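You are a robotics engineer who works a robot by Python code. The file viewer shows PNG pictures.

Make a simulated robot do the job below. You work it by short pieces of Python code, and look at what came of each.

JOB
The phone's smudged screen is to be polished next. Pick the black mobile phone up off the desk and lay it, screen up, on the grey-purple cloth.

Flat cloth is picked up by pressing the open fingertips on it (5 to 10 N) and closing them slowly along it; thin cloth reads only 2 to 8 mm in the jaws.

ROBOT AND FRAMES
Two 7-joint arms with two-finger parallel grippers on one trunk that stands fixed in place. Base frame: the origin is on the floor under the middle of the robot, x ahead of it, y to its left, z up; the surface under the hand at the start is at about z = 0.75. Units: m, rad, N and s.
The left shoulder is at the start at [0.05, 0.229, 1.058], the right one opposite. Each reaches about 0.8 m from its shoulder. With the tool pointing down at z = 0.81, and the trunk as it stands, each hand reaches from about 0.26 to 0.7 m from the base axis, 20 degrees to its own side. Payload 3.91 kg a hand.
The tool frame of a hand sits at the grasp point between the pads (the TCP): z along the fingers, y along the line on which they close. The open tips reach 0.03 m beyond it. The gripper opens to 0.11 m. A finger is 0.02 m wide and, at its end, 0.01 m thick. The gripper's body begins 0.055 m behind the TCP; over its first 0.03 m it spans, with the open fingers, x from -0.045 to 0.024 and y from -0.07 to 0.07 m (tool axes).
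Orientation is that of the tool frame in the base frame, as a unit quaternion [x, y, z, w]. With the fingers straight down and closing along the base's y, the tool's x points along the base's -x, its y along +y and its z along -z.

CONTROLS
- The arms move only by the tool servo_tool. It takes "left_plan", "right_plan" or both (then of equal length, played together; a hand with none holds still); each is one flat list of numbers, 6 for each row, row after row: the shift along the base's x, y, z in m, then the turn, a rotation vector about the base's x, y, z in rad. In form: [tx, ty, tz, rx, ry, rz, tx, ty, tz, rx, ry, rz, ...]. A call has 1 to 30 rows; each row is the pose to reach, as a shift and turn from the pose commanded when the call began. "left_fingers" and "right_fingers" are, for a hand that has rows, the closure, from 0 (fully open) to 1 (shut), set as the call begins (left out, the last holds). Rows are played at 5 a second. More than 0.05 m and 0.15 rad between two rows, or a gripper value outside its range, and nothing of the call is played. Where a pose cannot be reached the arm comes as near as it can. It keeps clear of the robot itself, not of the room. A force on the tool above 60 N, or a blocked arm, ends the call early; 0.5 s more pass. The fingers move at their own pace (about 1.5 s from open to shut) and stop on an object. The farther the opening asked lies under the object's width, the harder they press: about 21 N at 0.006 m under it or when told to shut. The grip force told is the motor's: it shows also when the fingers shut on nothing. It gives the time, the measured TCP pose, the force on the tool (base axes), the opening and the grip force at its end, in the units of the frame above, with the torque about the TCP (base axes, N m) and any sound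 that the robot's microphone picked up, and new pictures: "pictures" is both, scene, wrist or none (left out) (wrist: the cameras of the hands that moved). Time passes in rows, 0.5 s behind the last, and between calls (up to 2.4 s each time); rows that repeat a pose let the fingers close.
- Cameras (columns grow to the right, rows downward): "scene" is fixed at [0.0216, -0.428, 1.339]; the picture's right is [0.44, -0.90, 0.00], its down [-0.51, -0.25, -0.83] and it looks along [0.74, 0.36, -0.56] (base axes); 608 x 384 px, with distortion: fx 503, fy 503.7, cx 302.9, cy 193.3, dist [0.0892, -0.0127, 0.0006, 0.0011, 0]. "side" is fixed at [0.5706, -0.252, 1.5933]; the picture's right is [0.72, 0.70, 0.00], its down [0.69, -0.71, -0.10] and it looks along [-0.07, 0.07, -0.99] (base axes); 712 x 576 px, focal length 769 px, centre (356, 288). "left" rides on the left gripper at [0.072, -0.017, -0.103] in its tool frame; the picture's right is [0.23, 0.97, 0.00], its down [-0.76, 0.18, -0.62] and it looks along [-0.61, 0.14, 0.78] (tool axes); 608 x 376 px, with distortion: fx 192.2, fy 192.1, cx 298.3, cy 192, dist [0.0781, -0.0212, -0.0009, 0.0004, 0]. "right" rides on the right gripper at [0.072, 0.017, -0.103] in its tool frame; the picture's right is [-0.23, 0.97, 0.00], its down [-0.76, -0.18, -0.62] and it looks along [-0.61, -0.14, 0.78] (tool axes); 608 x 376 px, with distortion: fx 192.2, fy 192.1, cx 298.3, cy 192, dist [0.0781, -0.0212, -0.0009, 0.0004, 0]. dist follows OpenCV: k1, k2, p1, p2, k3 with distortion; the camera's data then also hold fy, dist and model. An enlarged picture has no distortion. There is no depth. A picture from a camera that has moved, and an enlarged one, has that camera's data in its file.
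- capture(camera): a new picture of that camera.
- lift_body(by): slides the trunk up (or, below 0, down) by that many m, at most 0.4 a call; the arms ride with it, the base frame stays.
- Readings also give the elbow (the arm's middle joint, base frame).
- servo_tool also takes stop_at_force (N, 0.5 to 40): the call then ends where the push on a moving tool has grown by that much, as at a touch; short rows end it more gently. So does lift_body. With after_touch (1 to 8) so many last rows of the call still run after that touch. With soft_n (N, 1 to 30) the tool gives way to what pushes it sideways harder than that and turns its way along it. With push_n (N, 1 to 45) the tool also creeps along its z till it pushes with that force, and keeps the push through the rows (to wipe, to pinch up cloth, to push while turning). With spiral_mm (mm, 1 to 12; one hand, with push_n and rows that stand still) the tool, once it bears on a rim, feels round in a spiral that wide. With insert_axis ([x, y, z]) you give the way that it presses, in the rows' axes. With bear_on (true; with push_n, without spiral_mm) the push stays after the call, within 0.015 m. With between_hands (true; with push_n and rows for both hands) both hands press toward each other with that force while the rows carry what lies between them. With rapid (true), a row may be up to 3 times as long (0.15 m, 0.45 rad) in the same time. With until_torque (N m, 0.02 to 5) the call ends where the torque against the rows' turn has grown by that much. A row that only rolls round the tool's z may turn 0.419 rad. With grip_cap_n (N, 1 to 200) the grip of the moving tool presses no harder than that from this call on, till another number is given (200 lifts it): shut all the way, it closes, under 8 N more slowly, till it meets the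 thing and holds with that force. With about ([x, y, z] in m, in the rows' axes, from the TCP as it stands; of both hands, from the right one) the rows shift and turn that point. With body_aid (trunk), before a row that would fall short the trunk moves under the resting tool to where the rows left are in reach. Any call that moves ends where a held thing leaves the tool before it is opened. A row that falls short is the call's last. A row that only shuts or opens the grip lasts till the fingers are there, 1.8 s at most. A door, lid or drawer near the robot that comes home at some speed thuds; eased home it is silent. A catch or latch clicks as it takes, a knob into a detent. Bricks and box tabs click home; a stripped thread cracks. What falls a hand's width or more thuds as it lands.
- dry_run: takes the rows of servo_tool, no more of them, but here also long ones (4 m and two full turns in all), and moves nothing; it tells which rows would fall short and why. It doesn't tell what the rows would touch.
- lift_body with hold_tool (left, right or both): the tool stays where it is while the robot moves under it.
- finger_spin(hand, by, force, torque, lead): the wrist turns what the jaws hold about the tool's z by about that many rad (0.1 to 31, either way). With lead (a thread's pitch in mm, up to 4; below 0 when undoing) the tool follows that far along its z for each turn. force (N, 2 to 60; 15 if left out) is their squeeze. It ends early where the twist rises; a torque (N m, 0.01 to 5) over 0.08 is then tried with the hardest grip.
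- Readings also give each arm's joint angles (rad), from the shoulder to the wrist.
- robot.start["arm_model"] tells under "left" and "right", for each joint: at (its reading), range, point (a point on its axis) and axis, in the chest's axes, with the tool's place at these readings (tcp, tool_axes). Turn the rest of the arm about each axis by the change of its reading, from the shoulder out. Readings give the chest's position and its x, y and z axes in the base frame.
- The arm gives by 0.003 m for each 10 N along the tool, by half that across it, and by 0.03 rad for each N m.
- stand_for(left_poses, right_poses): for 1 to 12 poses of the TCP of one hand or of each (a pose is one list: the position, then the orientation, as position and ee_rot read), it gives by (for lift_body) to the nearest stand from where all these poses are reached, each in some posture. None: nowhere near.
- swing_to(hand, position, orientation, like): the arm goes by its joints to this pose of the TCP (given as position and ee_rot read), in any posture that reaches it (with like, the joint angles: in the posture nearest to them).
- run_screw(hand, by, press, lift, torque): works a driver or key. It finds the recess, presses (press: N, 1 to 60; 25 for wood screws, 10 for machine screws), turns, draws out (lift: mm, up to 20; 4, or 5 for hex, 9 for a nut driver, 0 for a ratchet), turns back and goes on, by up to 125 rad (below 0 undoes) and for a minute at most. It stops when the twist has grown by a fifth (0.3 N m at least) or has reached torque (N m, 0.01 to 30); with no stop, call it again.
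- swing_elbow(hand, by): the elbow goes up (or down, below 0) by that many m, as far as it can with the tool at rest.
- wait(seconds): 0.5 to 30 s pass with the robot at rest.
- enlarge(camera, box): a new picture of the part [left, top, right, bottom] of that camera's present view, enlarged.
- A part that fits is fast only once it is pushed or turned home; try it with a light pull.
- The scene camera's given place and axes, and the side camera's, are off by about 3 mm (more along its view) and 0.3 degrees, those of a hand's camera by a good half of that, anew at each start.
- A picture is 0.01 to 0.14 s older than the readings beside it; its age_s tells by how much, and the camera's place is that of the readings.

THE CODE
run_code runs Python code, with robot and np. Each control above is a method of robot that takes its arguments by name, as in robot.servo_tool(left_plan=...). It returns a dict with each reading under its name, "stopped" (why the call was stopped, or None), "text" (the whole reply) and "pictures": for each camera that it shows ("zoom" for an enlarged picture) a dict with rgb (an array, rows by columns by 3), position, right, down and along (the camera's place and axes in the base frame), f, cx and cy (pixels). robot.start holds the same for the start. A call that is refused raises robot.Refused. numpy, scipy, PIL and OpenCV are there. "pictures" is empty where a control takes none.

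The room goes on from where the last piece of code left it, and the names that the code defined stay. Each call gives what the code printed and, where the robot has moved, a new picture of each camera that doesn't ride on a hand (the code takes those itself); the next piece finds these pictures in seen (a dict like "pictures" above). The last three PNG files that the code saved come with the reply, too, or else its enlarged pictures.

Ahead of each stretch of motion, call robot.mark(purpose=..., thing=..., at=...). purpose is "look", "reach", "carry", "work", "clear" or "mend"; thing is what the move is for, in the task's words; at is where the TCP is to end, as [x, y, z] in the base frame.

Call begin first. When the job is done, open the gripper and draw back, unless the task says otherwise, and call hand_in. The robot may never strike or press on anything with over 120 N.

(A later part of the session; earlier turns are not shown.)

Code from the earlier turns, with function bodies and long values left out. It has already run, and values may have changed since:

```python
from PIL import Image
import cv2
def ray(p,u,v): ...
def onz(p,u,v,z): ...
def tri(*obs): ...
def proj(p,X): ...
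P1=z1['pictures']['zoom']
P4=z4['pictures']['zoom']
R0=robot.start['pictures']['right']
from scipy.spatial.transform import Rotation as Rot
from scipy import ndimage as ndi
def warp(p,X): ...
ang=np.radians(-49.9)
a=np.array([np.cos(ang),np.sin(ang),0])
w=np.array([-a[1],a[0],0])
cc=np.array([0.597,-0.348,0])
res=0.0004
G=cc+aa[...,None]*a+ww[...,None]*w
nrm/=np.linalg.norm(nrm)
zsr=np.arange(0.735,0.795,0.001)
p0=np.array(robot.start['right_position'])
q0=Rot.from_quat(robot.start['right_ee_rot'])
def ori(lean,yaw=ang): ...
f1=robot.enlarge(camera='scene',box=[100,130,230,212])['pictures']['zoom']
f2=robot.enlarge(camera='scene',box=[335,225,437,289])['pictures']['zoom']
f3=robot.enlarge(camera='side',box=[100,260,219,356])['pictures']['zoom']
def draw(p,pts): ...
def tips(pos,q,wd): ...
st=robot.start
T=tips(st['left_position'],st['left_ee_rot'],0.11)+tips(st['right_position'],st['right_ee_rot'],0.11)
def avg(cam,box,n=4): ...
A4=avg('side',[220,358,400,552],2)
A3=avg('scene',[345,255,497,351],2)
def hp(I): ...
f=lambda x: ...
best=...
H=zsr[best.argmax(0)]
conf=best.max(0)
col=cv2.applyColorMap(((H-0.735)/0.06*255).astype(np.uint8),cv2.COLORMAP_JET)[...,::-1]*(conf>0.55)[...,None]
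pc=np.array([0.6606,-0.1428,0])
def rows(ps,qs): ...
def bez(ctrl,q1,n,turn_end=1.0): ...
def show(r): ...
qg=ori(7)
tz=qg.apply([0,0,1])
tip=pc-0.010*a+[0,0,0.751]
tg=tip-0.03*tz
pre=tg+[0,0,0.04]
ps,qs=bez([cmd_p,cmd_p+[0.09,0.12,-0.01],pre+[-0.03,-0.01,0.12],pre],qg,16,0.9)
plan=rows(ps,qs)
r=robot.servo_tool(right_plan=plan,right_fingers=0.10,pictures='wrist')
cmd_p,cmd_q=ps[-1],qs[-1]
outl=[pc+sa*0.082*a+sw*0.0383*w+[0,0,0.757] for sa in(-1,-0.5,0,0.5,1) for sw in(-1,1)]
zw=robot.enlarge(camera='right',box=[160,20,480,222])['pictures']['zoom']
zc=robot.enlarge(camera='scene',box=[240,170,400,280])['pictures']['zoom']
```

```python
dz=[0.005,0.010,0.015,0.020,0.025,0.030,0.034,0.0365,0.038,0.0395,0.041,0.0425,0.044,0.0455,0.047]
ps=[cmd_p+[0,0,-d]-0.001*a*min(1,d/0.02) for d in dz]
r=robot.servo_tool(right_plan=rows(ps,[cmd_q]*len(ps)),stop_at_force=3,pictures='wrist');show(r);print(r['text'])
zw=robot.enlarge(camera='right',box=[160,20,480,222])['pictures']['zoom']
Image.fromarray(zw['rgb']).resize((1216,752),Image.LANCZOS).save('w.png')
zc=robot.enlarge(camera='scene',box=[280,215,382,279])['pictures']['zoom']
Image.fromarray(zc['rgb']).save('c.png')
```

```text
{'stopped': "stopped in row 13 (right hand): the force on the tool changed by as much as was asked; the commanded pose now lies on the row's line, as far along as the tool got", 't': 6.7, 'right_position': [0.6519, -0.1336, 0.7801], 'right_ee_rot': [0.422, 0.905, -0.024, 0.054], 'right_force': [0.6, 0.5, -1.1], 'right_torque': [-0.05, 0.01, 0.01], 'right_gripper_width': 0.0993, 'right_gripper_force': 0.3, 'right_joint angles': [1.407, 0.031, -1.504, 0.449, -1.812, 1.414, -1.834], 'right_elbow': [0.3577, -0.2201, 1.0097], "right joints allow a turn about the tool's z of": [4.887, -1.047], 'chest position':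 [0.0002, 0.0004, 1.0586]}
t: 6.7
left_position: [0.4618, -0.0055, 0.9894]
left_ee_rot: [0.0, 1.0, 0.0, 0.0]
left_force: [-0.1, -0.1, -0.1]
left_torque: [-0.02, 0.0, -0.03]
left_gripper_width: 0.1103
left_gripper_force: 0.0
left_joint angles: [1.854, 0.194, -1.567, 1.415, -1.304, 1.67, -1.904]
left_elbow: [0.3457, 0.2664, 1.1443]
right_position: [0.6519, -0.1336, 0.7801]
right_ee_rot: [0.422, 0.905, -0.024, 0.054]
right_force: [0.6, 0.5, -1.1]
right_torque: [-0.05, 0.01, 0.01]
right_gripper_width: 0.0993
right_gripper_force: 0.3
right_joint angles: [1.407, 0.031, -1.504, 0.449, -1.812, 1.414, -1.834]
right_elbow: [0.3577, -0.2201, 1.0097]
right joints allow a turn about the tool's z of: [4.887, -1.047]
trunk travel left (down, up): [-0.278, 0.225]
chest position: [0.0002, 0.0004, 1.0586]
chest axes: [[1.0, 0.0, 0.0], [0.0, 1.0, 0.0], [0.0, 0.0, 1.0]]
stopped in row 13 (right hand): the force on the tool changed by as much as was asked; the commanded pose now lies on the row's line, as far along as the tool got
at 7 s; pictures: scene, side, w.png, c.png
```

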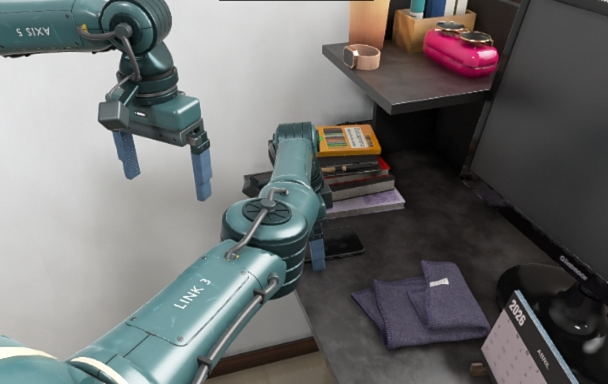

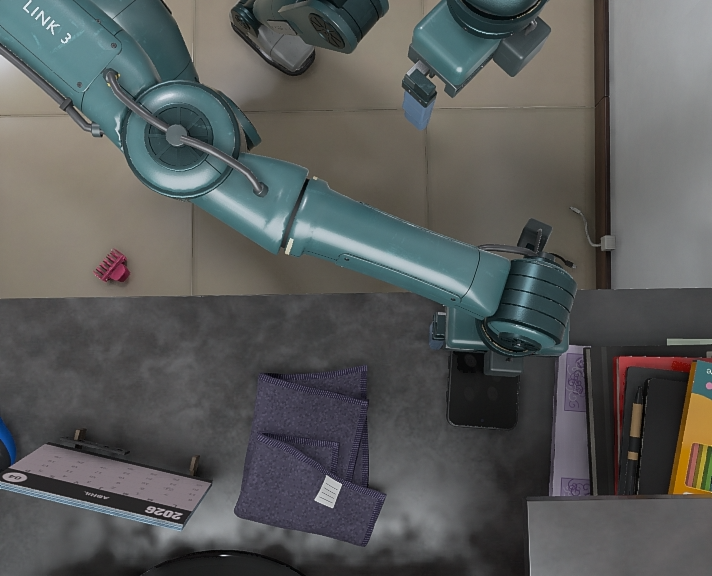

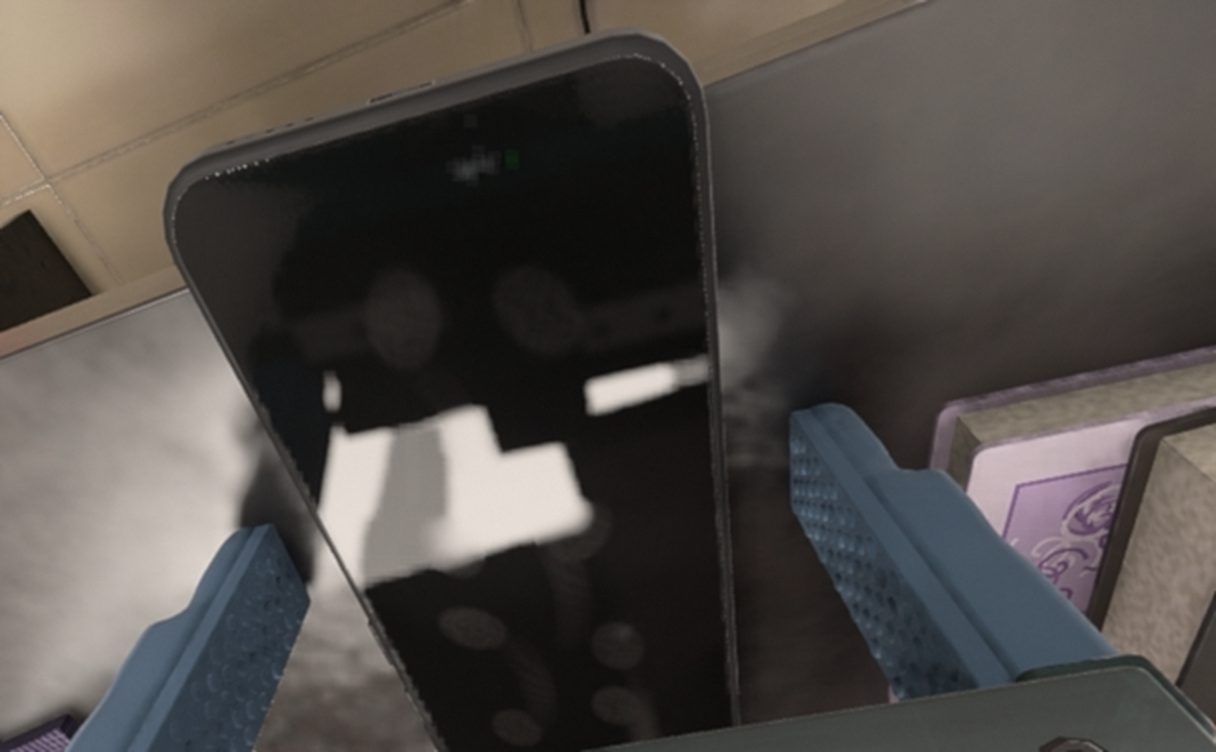

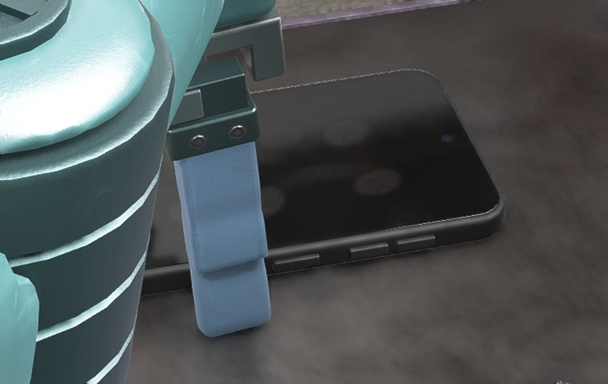

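```python
fe=onz(zw,310/2,597/2,0.752);bs=onz(zw,368/2,622/2,0.754)
print('finger edge',(fe-pc)@a,(fe-pc)@w,'button',(bs-pc)@a,(bs-pc)@w)
gap=(bs-fe)@a;print(gap)
cmd_p=np.array([ps[-1][0],ps[-1][1],r['right_position'][2]])
if gap>0.002:
    r=robot.servo_tool(right_plan=[0.0]*6,right_fingers=1.0,pictures='wrist');show(r)
    zw=robot.enlarge(camera='right',box=[160,20,480,222])['pictures']['zoom']
    Image.fromarray(zw['rgb']).resize((1216,752),Image.LANCZOS).save('w.png')
    zc=robot.enlarge(camera='scene',box=[280,215,382,279])['pictures']['zoom']
    Image.fromarray(zc['rgb']).save('c.png')
```

```text
finger edge -0.0009454136944130928 -0.05133974488871512 button 0.007556762558684158 -0.04110644920305287
0.008502176253097248
{'stopped': None, 't': 7.8, 'right_position': [0.6518, -0.1333, 0.7801], 'right_ee_rot': [0.422, 0.905, -0.024, 0.054], 'right_force': [-0.7, -0.5, 0.1], 'right_mean force': [0.08, -0.23, 0.07], 'right_torque': [0.03, 0.02, -0.02], 'right_gripper_width': 0.0755, 'right_gripper_force': 21.4, 'right_joint angles': [1.407, 0.033, -1.504, 0.452, -1.812, 1.414, -1.833], 'right_elbow': [0.3577, -0.2201, 1.0097], "right joints allow a turn about the tool's z of": [4.887, -1.047], 'chest position': [0.0002, 0.0004, 1.0586]}
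at 8 s; pictures: scene, side, w.png, c.png
```

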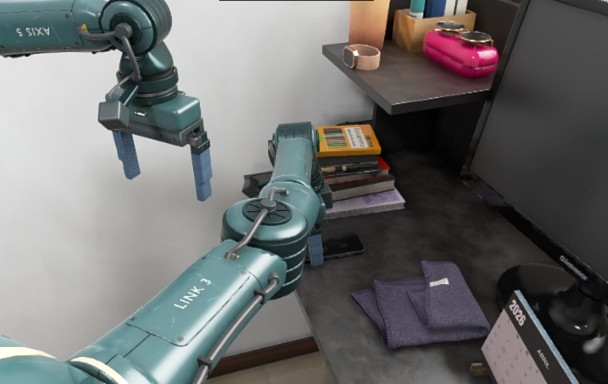

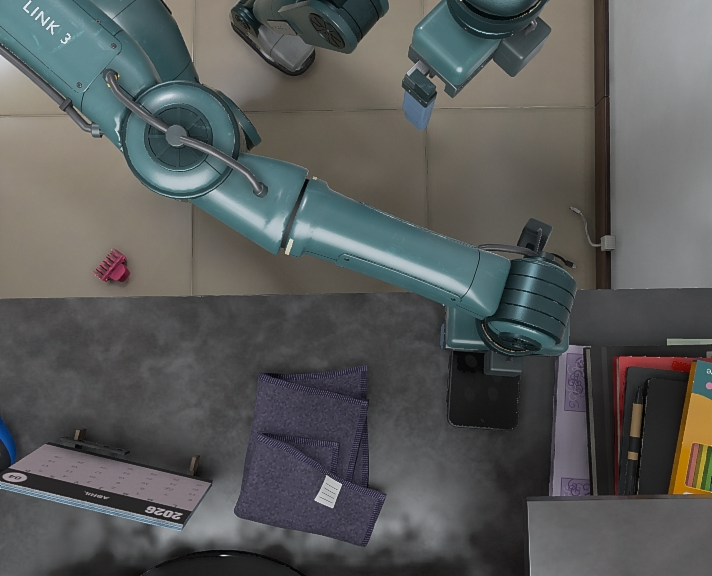

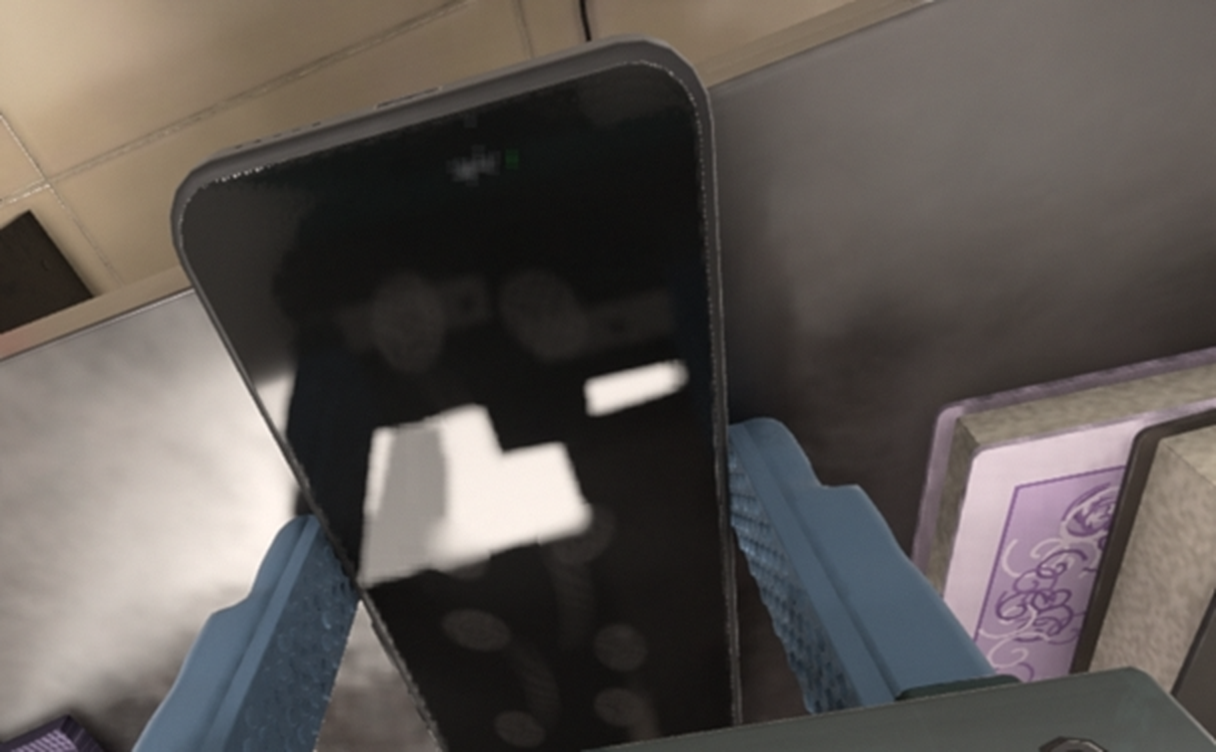

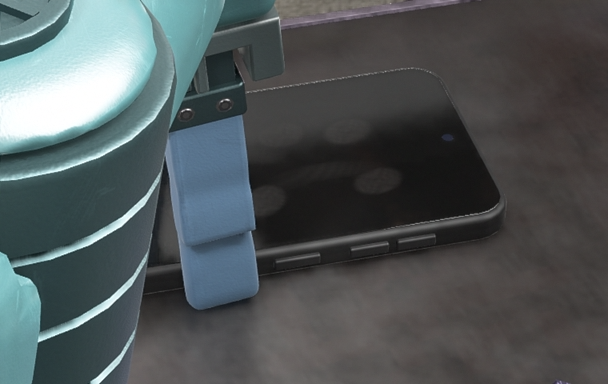

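```python
k1=robot.enlarge(camera='scene',box=[440,250,608,384])['pictures']['zoom']
k2=robot.enlarge(camera='side',box=[120,400,338,576])['pictures']['zoom']
Image.fromarray(k1['rgb']).resize((1216,768),Image.LANCZOS).save('a.png');Image.fromarray(k2['rgb']).save('b.png')
print(tri((seen['side'],212,482),(seen['scene'],517,290)),tri((seen['side'],182,530),(seen['scene'],517,290)))
print(tri((seen['side'],182,530),(seen['scene'],517,290),(R0,543/2,438/2)))
print(tri((seen['side'],212,482),(seen['scene'],482,349),(R0,571/2,345/2)))
```

```text
(array([ 0.5512, -0.4437,  0.8724]), [0.0242, 0.0242]) (array([ 0.5593, -0.4678,  0.8734]), [0.0003, 0.0003])
(array([ 0.56  , -0.4667,  0.876 ]), [0.0009, 0.0027, 0.0032])
(array([ 0.5466, -0.4453,  0.7661]), [0.0021, 0.003, 0.0035])
at 8 s; pictures: a.png, b.png
```

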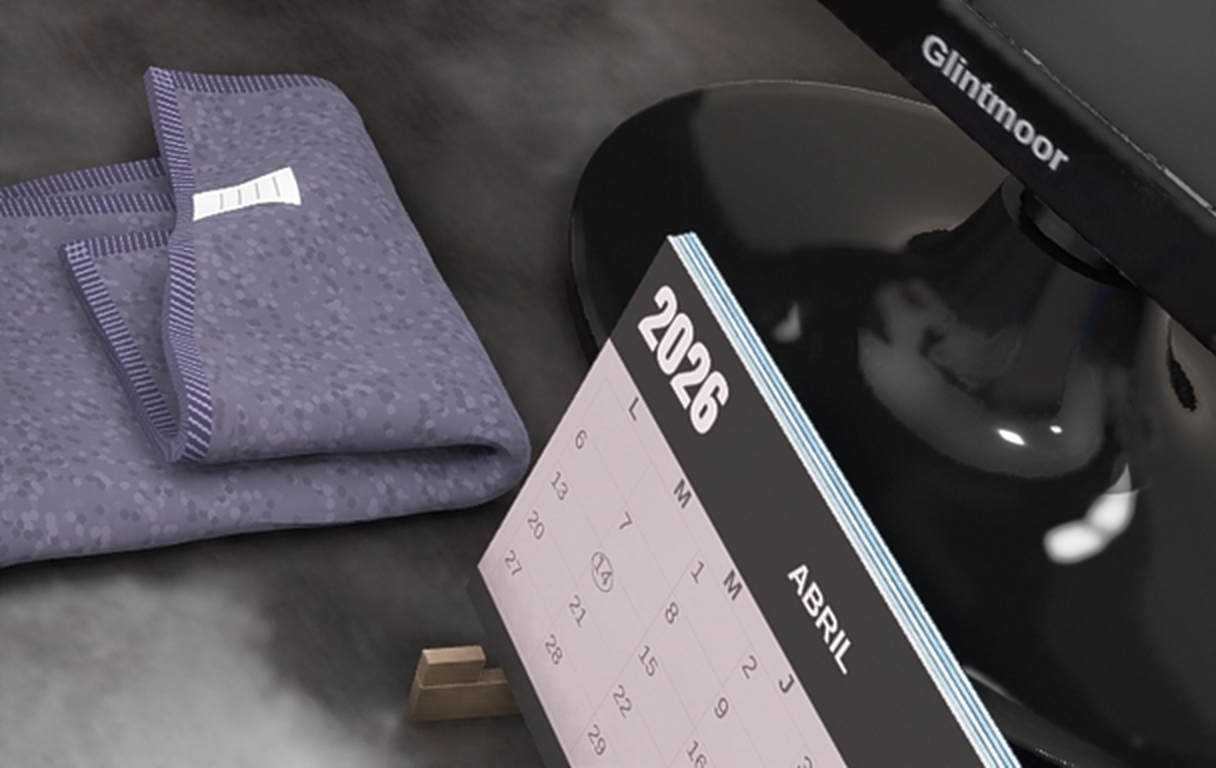

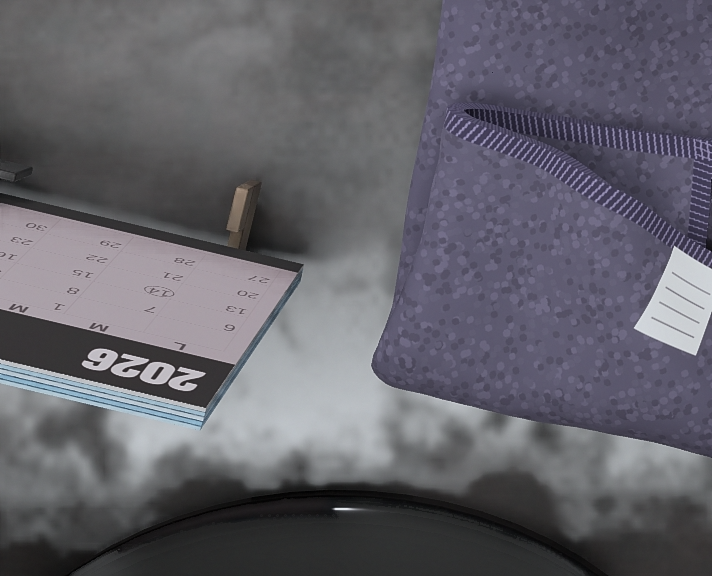

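```python
tcp=np.array(r['right_position'])
off=pc+[0,0,0.7485]-tcp   # phone's bottom centre from TCP
dR=Rot.from_rotvec([0,0,np.radians(6)])
goal=cc+0.021*a-0.012*w+[0,0,0.786]
tp=goal-dR.apply(off);qp=dR*cmd_q
pre=tp+[0,0,0.016]
ps,qs=bez([cmd_p,cmd_p+[0,0,0.11],pre+[0.005,0.02,0.06],pre],qp,16)
print(tp);print(np.array(ps))
plan=rows(ps,qs)
d=robot.dry_run(right_plan=plan+rows([tp-[0,0,0.025]],[qp]))['text'];print(d)
if 'every row' in d:
    robot.mark(purpose='carry',thing='black mobile phone',at=[float(x) for x in tp])
    r=robot.servo_tool(right_plan=plan,pictures='wrist');show(r)
    cmd_p,cmd_q=ps[-1],qs[-1]
    Image.fromarray(r['pictures']['right']['rgb']).resize((1216,752),Image.LANCZOS).save('w.png')
    zw=robot.enlarge(camera='right',box=[160,20,480,222])['pictures']['zoom']
    Image.fromarray(zw['rgb']).resize((1216,752),Image.LANCZOS).save('w2.png')
    zc=robot.enlarge(camera='scene',box=[335,240,515,370])['pictures']['zoom']
    Image.fromarray(zc['rgb']).save('c.png')
```

```text
[ 0.5916 -0.3633  0.8176]
[[ 0.6511 -0.1317  0.7834]
 [ 0.6509 -0.1326  0.7929]
 [ 0.6499 -0.1364  0.807 ]
 [ 0.6476 -0.1453  0.8236]
 [ 0.6437 -0.1605  0.8398]
 [ 0.6384 -0.1811  0.8532]
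 [ 0.6322 -0.2053  0.8631]
 [ 0.6254 -0.2315  0.8694]
 [ 0.6185 -0.2583  0.8722]
 [ 0.6118 -0.2844  0.8718]
 [ 0.6056 -0.3085  0.8685]
 [ 0.6002 -0.3296  0.8624]
 [ 0.596  -0.3461  0.854 ]
 [ 0.5932 -0.357   0.8446]
 [ 0.5919 -0.362   0.8367]
 [ 0.5916 -0.3633  0.8336]]
every row is in reach
{'stopped': 'stopped in row 9 (right hand): the held thing left the tool; the commanded pose is now the measured one', 't': 10.3, 'right_position': [0.6258, -0.2313, 0.8701], 'right_ee_rot': [0.398, 0.915, -0.025, 0.057], 'right_force': [-0.1, 0.9, 0.8], 'right_torque': [0.0, -0.03, 0.0], 'right_gripper_width': 0.0001, 'right_gripper_force': 14.1, 'right_joint angles': [1.529, 0.44, -1.477, 0.956, -1.765, 1.581, -1.81], 'right_elbow': [0.3383, -0.3451, 1.0503], "right joints allow a turn about the tool's z of": [4.887, -1.047], 'chest position': [0.0002, 0.0004, 1.0586]}
at 10 s; pictures: scene, side, w.png, w2.png, c.png
```

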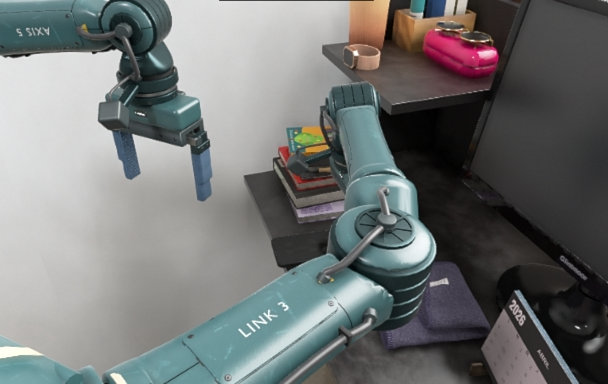

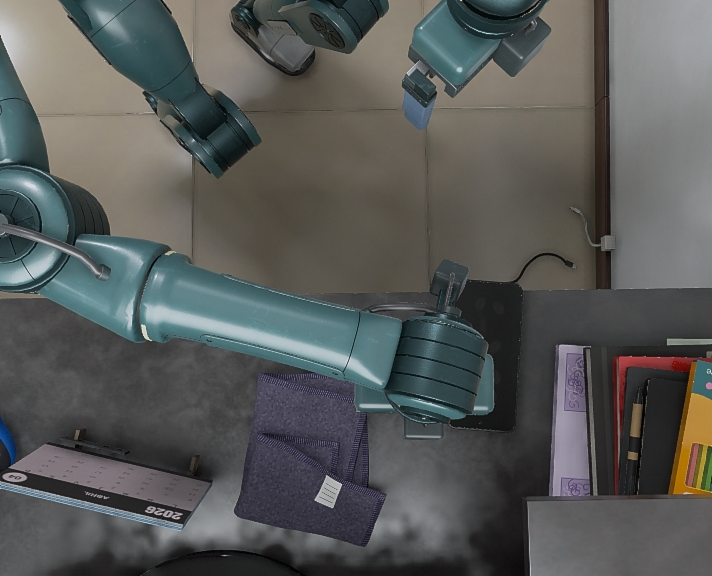

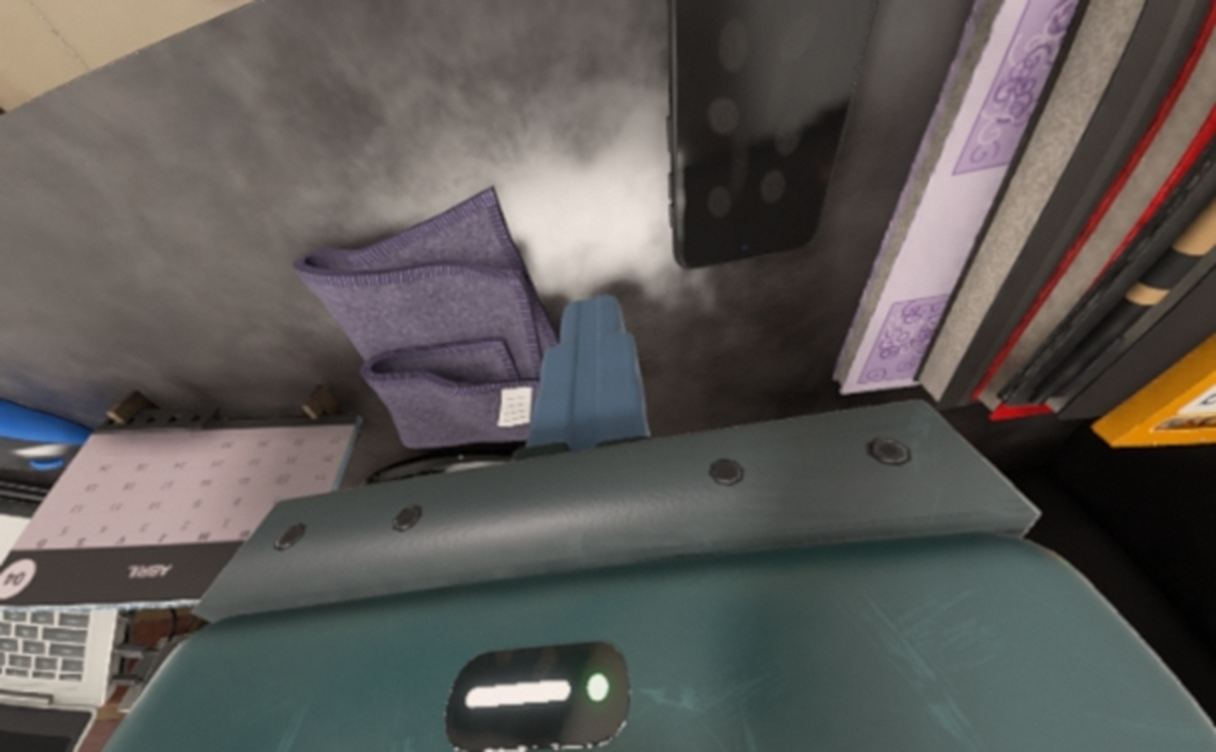

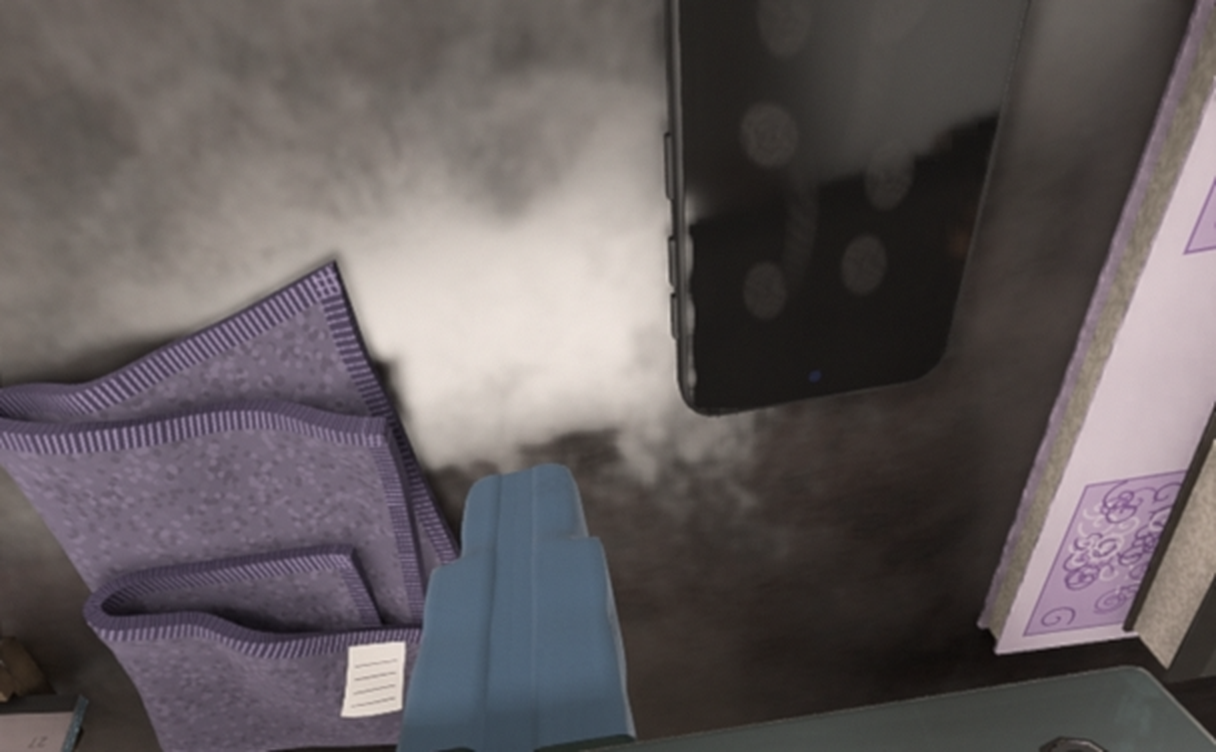

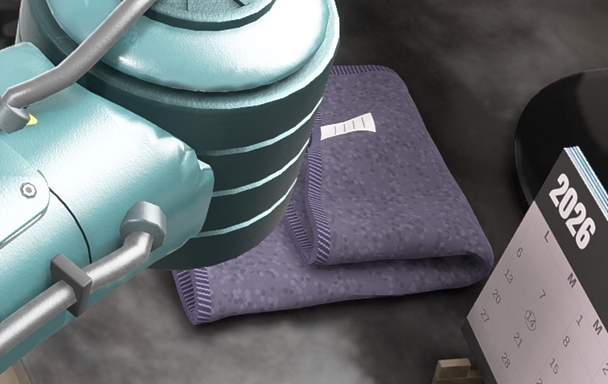

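```python
print(r['text'])
cmd_p=np.array(r['right_position']);cmd_q=Rot.from_quat(r['right_ee_rot'])
N1=robot.enlarge(camera='side',box=[410,240,610,440])['pictures']['zoom']
Image.fromarray(np.hstack([P1['rgb'][:,100:500],N1['rgb'][:,100:500]])).resize((1600,1152),Image.LANCZOS).save('a.png')
N2=robot.enlarge(camera='scene',box=[255,222,335,272])['pictures']['zoom']
g=lambda x:(255*(x/255.)**0.6).astype(np.uint8)
Image.fromarray(g(N2['rgb'])).resize((1216,768),Image.LANCZOS).save('b.png')
N3=robot.enlarge(camera='right',box=[300,40,460,140])['pictures']['zoom']
Image.fromarray(g(N3['rgb'])).resize((1216,752),Image.LANCZOS).save('c.png')
```

```text
t: 10.3
left_position: [0.4618, -0.0055, 0.9895]
left_ee_rot: [0.0, 1.0, 0.0, 0.0]
left_force: [0.0, -0.1, -0.8]
left_torque: [-0.02, 0.0, 0.03]
left_gripper_width: 0.1103
left_gripper_force: 0.0
left_joint angles: [1.854, 0.194, -1.567, 1.415, -1.304, 1.67, -1.904]
left_elbow: [0.3457, 0.2664, 1.1443]
right_position: [0.6258, -0.2313, 0.8701]
right_ee_rot: [0.398, 0.915, -0.025, 0.057]
right_force: [-0.1, 0.9, 0.8]
right_torque: [0.0, -0.03, 0.0]
right_gripper_width: 0.0001
right_gripper_force: 14.1
right_joint angles: [1.529, 0.44, -1.477, 0.956, -1.765, 1.581, -1.81]
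right_elbow: [0.3383, -0.3451, 1.0503]
right joints allow a turn about the tool's z of: [4.887, -1.047]
trunk travel left (down, up): [-0.278, 0.225]
chest position: [0.0002, 0.0004, 1.0586]
chest axes: [[1.0, 0.0, 0.0], [0.0, 1.0, 0.0], [0.0, 0.0, 1.0]]
stopped in row 9 (right hand): the held thing left the tool; the commanded pose is now the measured one
at 10 s; pictures: a.png, b.png, c.png
```

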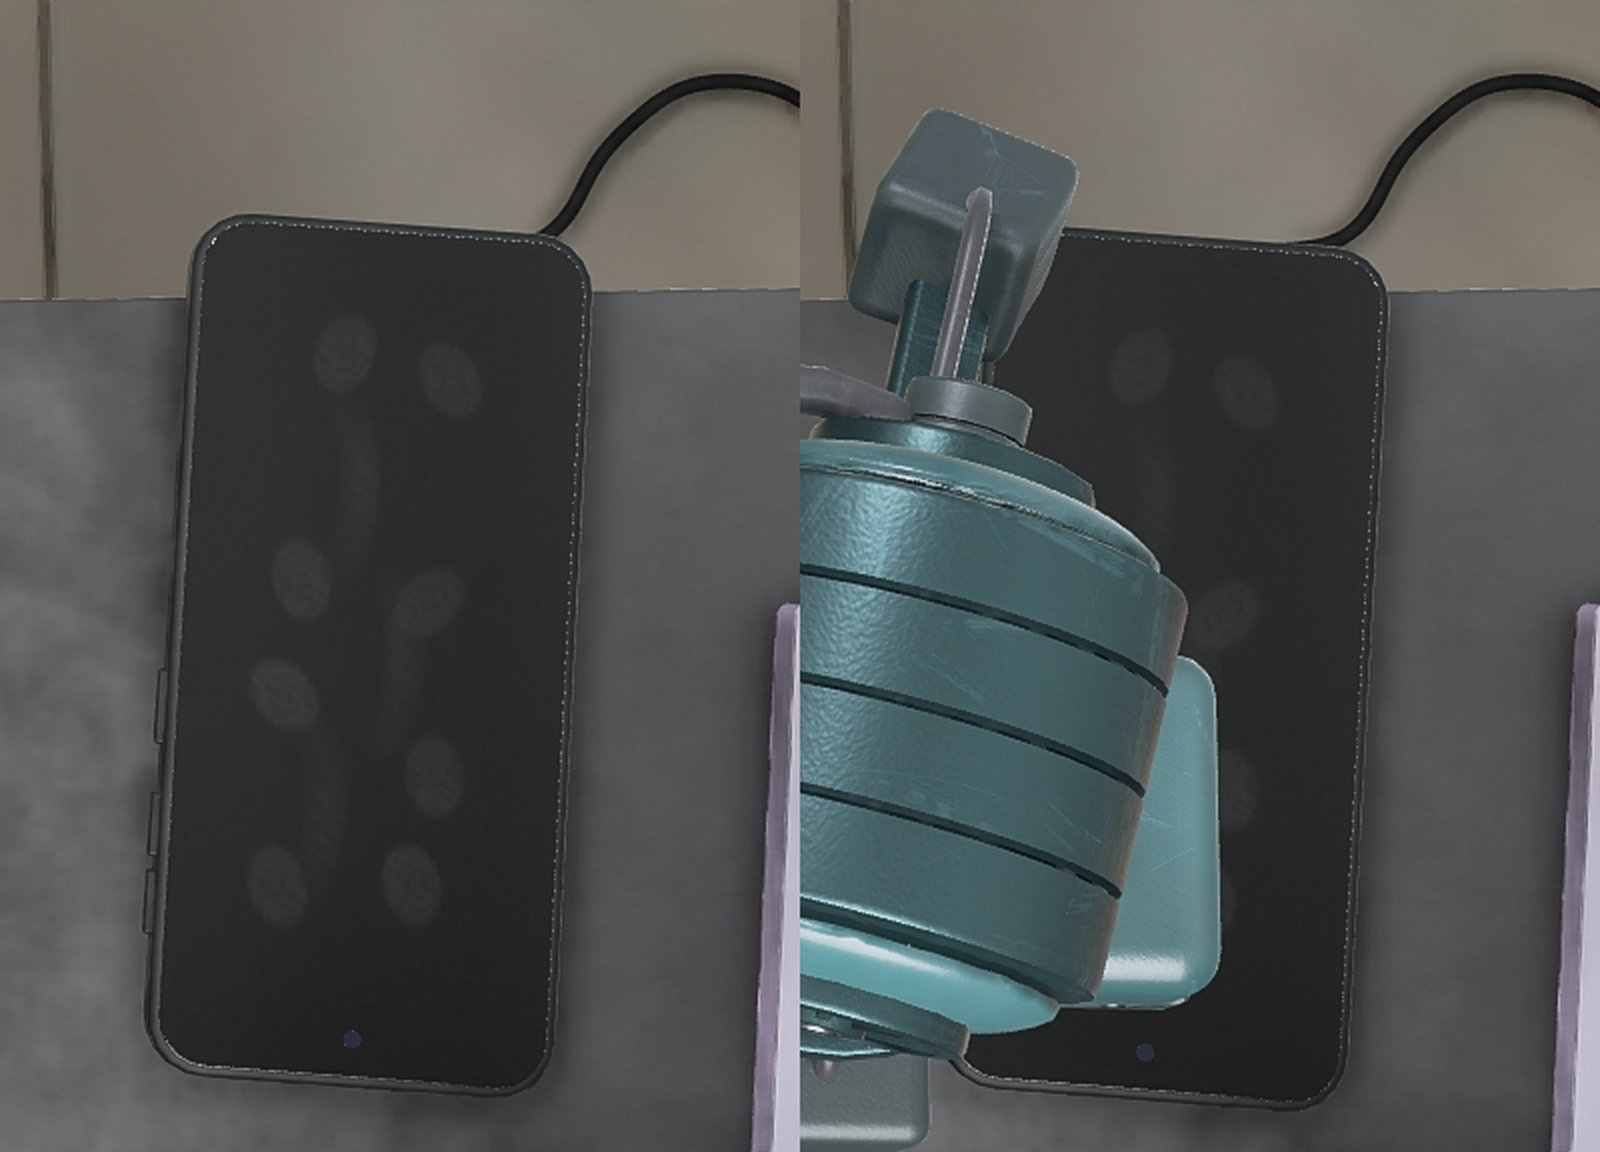

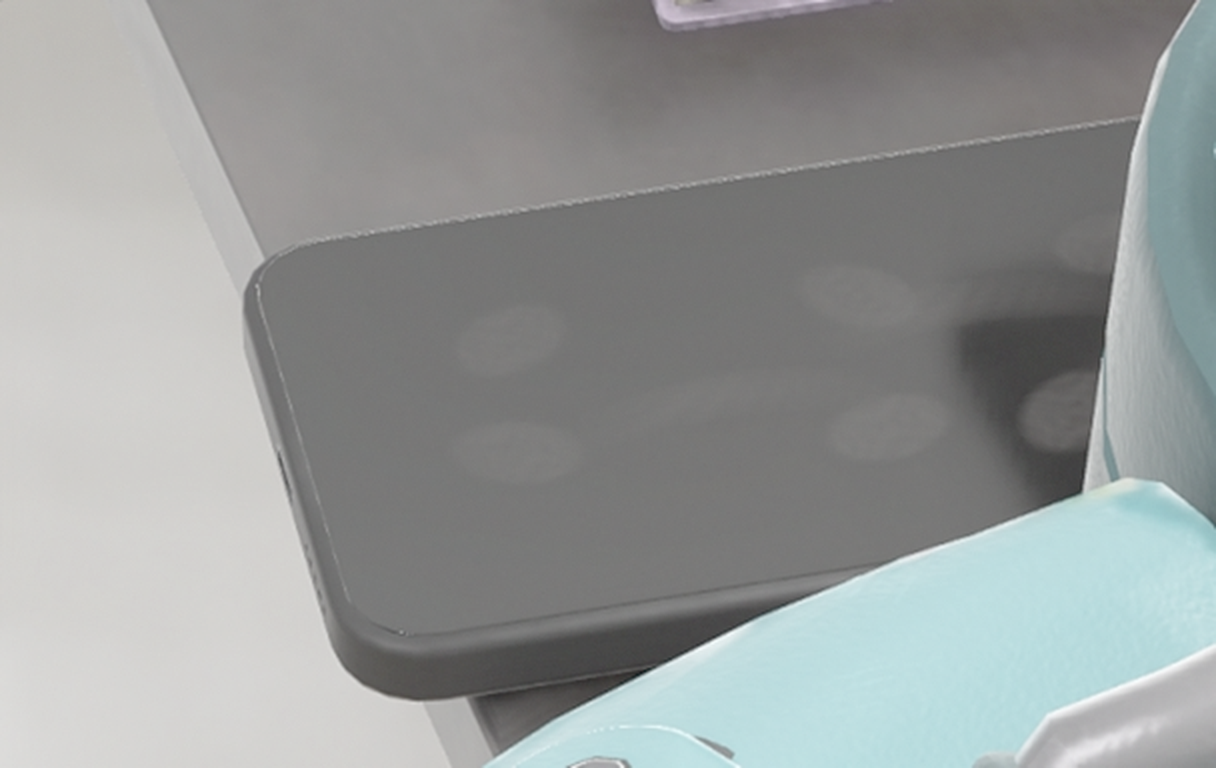

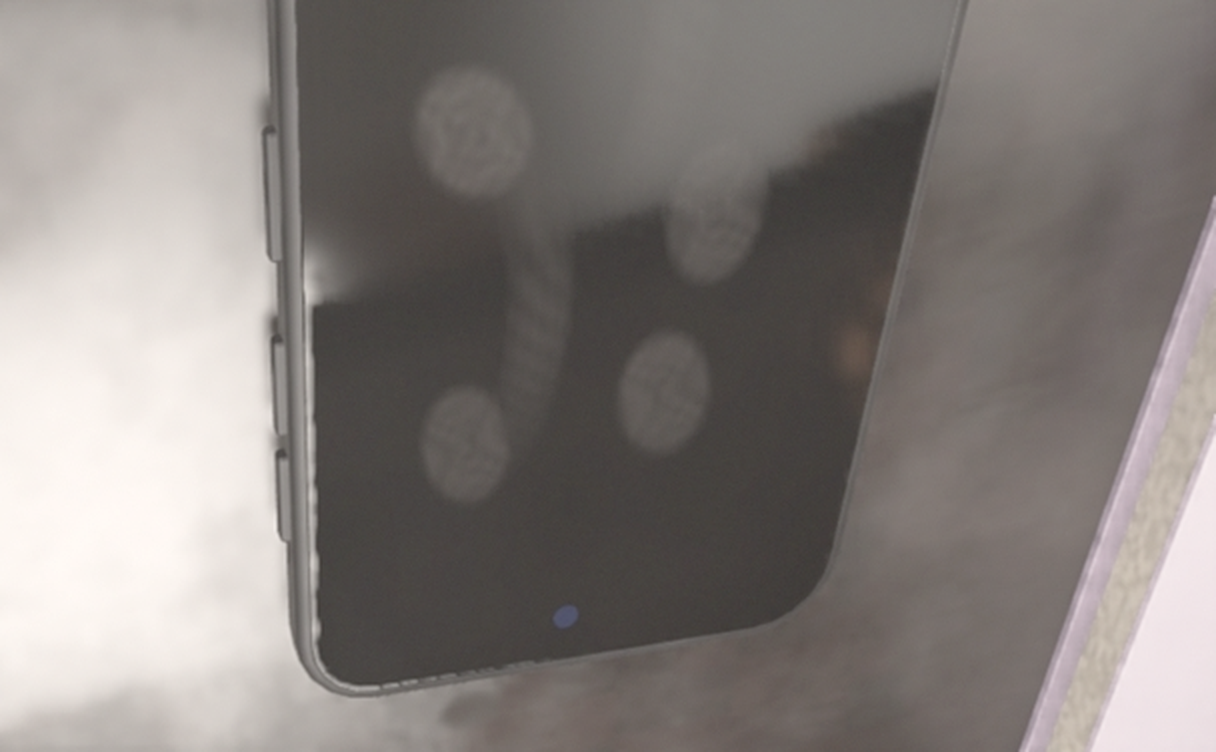

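```python
d1=onz(N1,(1145-800)/2+100,1052/2,.757)-onz(P1,352/2+100,1039/2,.757)
d2=onz(N1,(1141-800)/2+100,366/2,.757)-onz(P1,344/2+100,353/2,.757)
print(d1@a,d1@w,d2@a,d2@w)
pc2=pc+0.43*d1+0.57*d2;ang2=ang+((d1-d2)@w)/0.13
a2=np.array([np.cos(ang2),np.sin(ang2),0]);w2=np.array([-a2[1],a2[0],0]);print(pc2,np.degrees(ang2))
print('dot',tri((N1,272.5,526),(N3,565/2,616/2)))
b=onz(N3,268/2,127/2,0.7535);print('button',(b-pc2)@a2,(b-pc2)@w2)
e1=onz(N3,270/2,0,0.7535);e2=onz(N3,290/2,620/2,0.7535);e3=onz(N3,968/2,0,0.7555);e4=onz(N3,838/2,530/2,0.7555)
print([(round((e-pc2)@a2,4),round((e-pc2)@w2,4)) for e in(e1,e2,e3,e4)])
for lean in [0,1,2,3,4]:
    q=ori(lean,ang2);t=pc2-0.006*a2+[0,0,0.7475]-0.03*q.apply([0,0,1])
    print(lean,robot.dry_run(right_plan=rows([t+[0,0,0.07],t+[0,0,0.05],t+[0,0,0.03],t+[0,0,0.015],t],[q]*5))['text'])
q=ori(0,ang2);t=pc2-0.006*a2+[0,0,0.7775]
print(robot.stand_for(right_poses=[[*map(float,t),*map(float,q.as_quat())]])['text'])
```

```text
0.0024828522780588093 -0.0011736633674126232 0.0025080232317325982 -0.0004340768311822532
[ 0.6616 -0.1452  0.    ] -50.225962977774614
dot (array([ 0.7077, -0.201 ,  0.7573]), [0.0003, 0.0003])
button 0.004918839677632414 -0.04025821253186611
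[(np.float64(-0.0072), np.float64(-0.0395)), (np.float64(0.0676), np.float64(-0.0397)), (np.float64(0.0062), np.float64(0.0382)), (np.float64(0.0673), np.float64(0.0373))]
0 right hand would fall short: row 1, 2, 3, 4, 5 (row 1: the arm is stretched; short by 0.005 m and 0.0 rad; no clear posture reaches the last pose from here; it does with the tool turned by [0.332, -0.401, 0.0] rad about the base axes; with body_aid the robot looks for a place from which the rows are in reach)
1 right hand would fall short: row 2, 3, 4, 5 (row 2: the arm is stretched; short by 0.01 m and 0.0 rad; the last pose is in reach with the trunk moved by -0.1 m; with body_aid the robot looks for a place from which the rows are in reach)
2 right hand would fall short: row 4, 5 (row 4: the arm is stretched; short by 0.016 m and 0.0 rad; the last pose is in reach with the trunk moved by -0.05 m; with body_aid the robot looks for a place from which the rows are in reach)
3 right hand would fall short: row 4, 5 (row 4: the arm is stretched; short by 0.006 m and 0.0 rad; the last pose is in reach with the trunk moved by -0.05 m; with body_aid the robot looks for a place from which the rows are in reach)
4 every row is in reach
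by: None
at 10 s; pictures: scene, side
```

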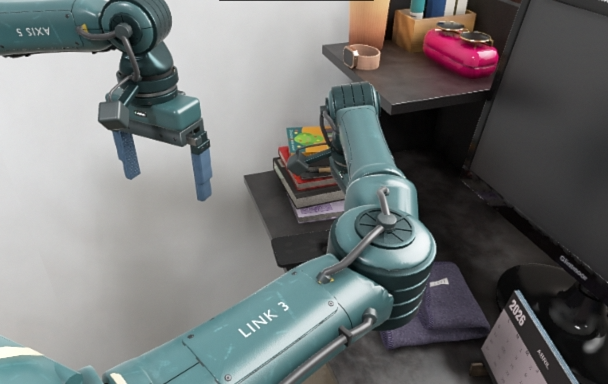

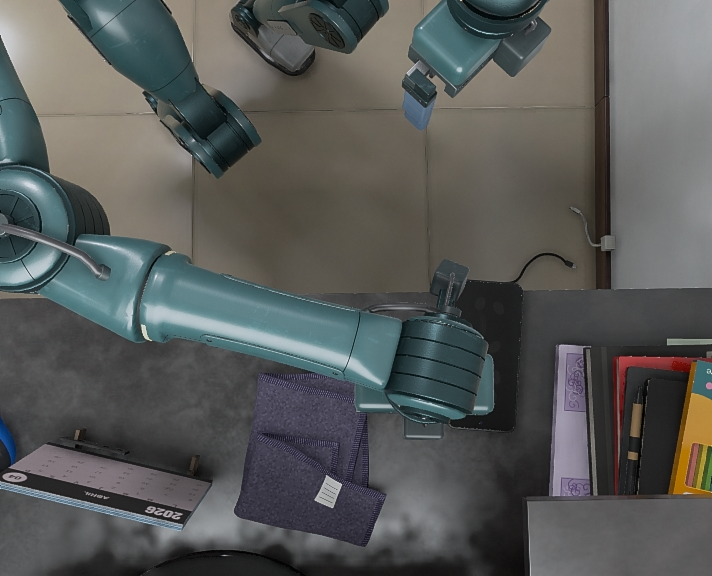

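```python
qg=ori(2,ang2);tg=pc2-0.0075*a2-0.0005*w2+[0,0,0.7495]-0.03*qg.apply([0,0,1])
pre=tg+[0,0,0.078]
ps,qs=bez([cmd_p,(cmd_p+pre)/2+[-0.008,0,0.006],pre],qg,9)
plan=rows(ps,qs);d=robot.dry_run(right_plan=plan+rows([pre-[0,0,0.02]],[qg]))['text'];print(d)
if 'every row' in d:
    robot.mark(purpose='mend',thing='black mobile phone',at=[float(x) for x in tg])
    r=robot.servo_tool(right_plan=plan,right_fingers=0.14);show(r)
    cmd_p,cmd_q=ps[-1],qs[-1]
    if r['stopped'] is None and r['right_gripper_width']>0.09:
        r=robot.lift_body(by=-0.064);show(r);cmd_p=cmd_p-[0,0,0.064]
    print(cmd_p,cmd_q.as_quat())
    zw=robot.enlarge(camera='right',box=[160,20,480,222])['pictures']['zoom']
    Image.fromarray(zw['rgb']).resize((1216,752),Image.LANCZOS).save('w.png')
    zc=robot.enlarge(camera='scene',box=[280,215,382,279])['pictures']['zoom']
    Image.fromarray(zc['rgb']).save('c.png')
```

```text
every row is in reach
{'stopped': None, 't': 12.5, 'right_position': [0.6557, -0.1373, 0.8586], 'right_ee_rot': [0.424, 0.905, -0.007, 0.016], 'right_force': [0.1, 0.6, -0.4], 'right_torque': [0.0, -0.01, 0.0], 'right_gripper_width': 0.0946, 'right_gripper_force': 0.0, 'right_joint angles': [1.536, -0.003, -1.457, 0.319, -1.721, 1.559, -1.946], 'right_elbow': [0.361, -0.2054, 1.0503], "right joints allow a turn about the tool's z of": [5.061, -1.047], 'chest position': [0.0002, 0.0006, 1.0586]}
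{'stopped': None, 't': 13.8, 'right_position': [0.656, -0.1377, 0.7944], 'right_ee_rot': [0.424, 0.905, -0.007, 0.016], 'right_force': [-0.9, 0.7, 0.6], 'right_torque': [0.02, 0.04, -0.01], 'right_gripper_width': 0.0946, 'right_gripper_force': 0.1, 'right_joint angles': [1.531, -0.007, -1.443, 0.311, -1.735, 1.557, -1.95], 'right_elbow': [0.3597, -0.208, 0.9859], 'chest position': [-0.0001, 0.0019, 0.996]}
[ 0.6558 -0.1389  0.7935] [ 0.4243  0.9053 -0.0074  0.0158]
at 14 s; pictures: scene, side, w.png, c.png
```

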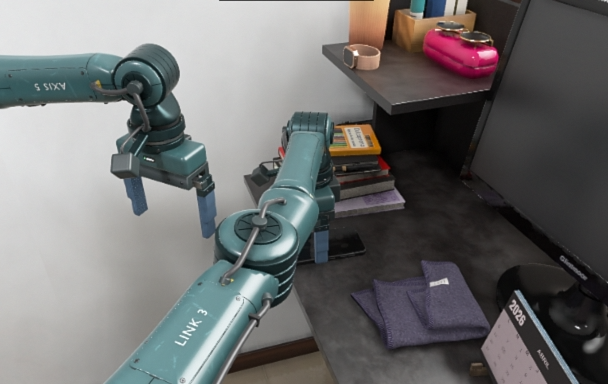

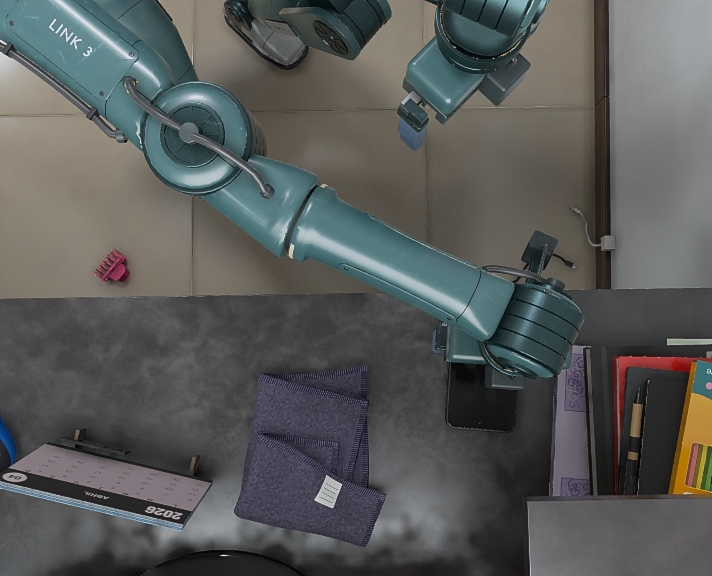

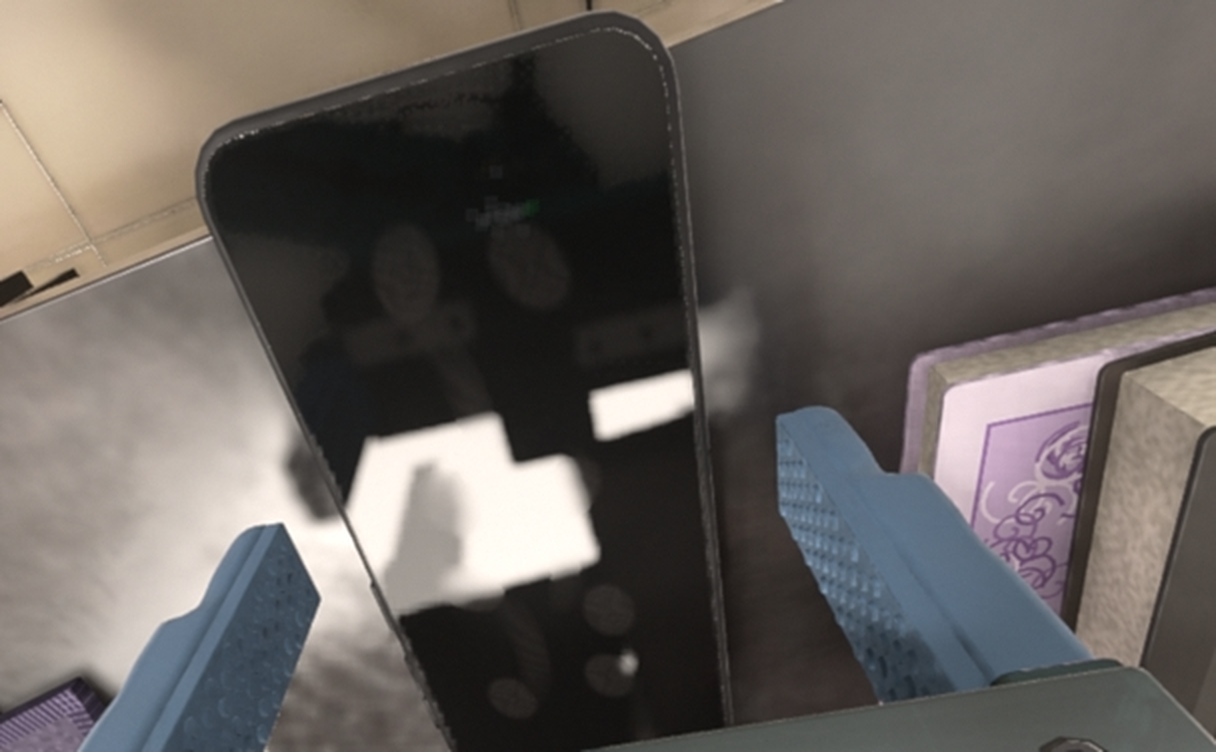

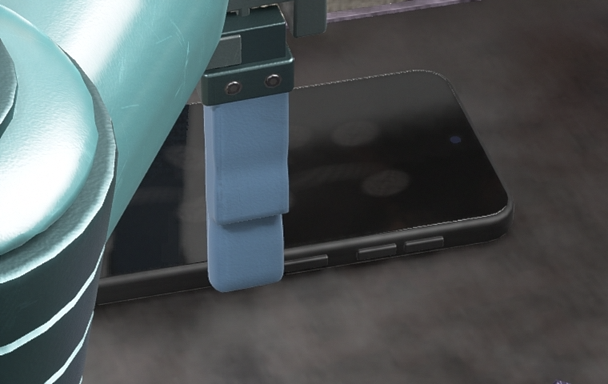

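```python
dz=[0.004,0.008,0.011,0.0125,0.014,0.0155,0.017,0.0185,0.020,0.0215,0.023]
ps=[cmd_p+[0,0,-d]-0.001*w2*min(1,d/0.008) for d in dz]
r=robot.servo_tool(right_plan=rows(ps,[cmd_q]*len(ps)),stop_at_force=7);show(r)
zw=robot.enlarge(camera='right',box=[160,20,480,222])['pictures']['zoom']
Image.fromarray(zw['rgb']).resize((1216,752),Image.LANCZOS).save('w.png')
zc=robot.enlarge(camera='scene',box=[280,215,382,279])['pictures']['zoom']
Image.fromarray(zc['rgb']).save('c.png')
```

```text
{'stopped': "stopped in row 9 (right hand): the force on the tool changed by as much as was asked; the commanded pose now lies on the row's line, as far along as the tool got", 't': 16.1, 'right_position': [0.6546, -0.1393, 0.7804], 'right_ee_rot': [0.424, 0.905, -0.008, 0.016], 'right_force': [-1.0, 0.6, -0.1], 'right_torque': [-0.03, 0.04, 0.02], 'right_gripper_width': 0.0946, 'right_gripper_force': 0.1, 'right_joint angles': [1.508, 0.005, -1.45, 0.332, -1.738, 1.538, -1.939], 'right_elbow': [0.3592, -0.2081, 0.9811], "right joints allow a turn about the tool's z of": [4.887, -1.047], 'chest position': [-0.0001, 0.0019, 0.9958]}
at 16 s; pictures: scene, side, w.png, c.png
```

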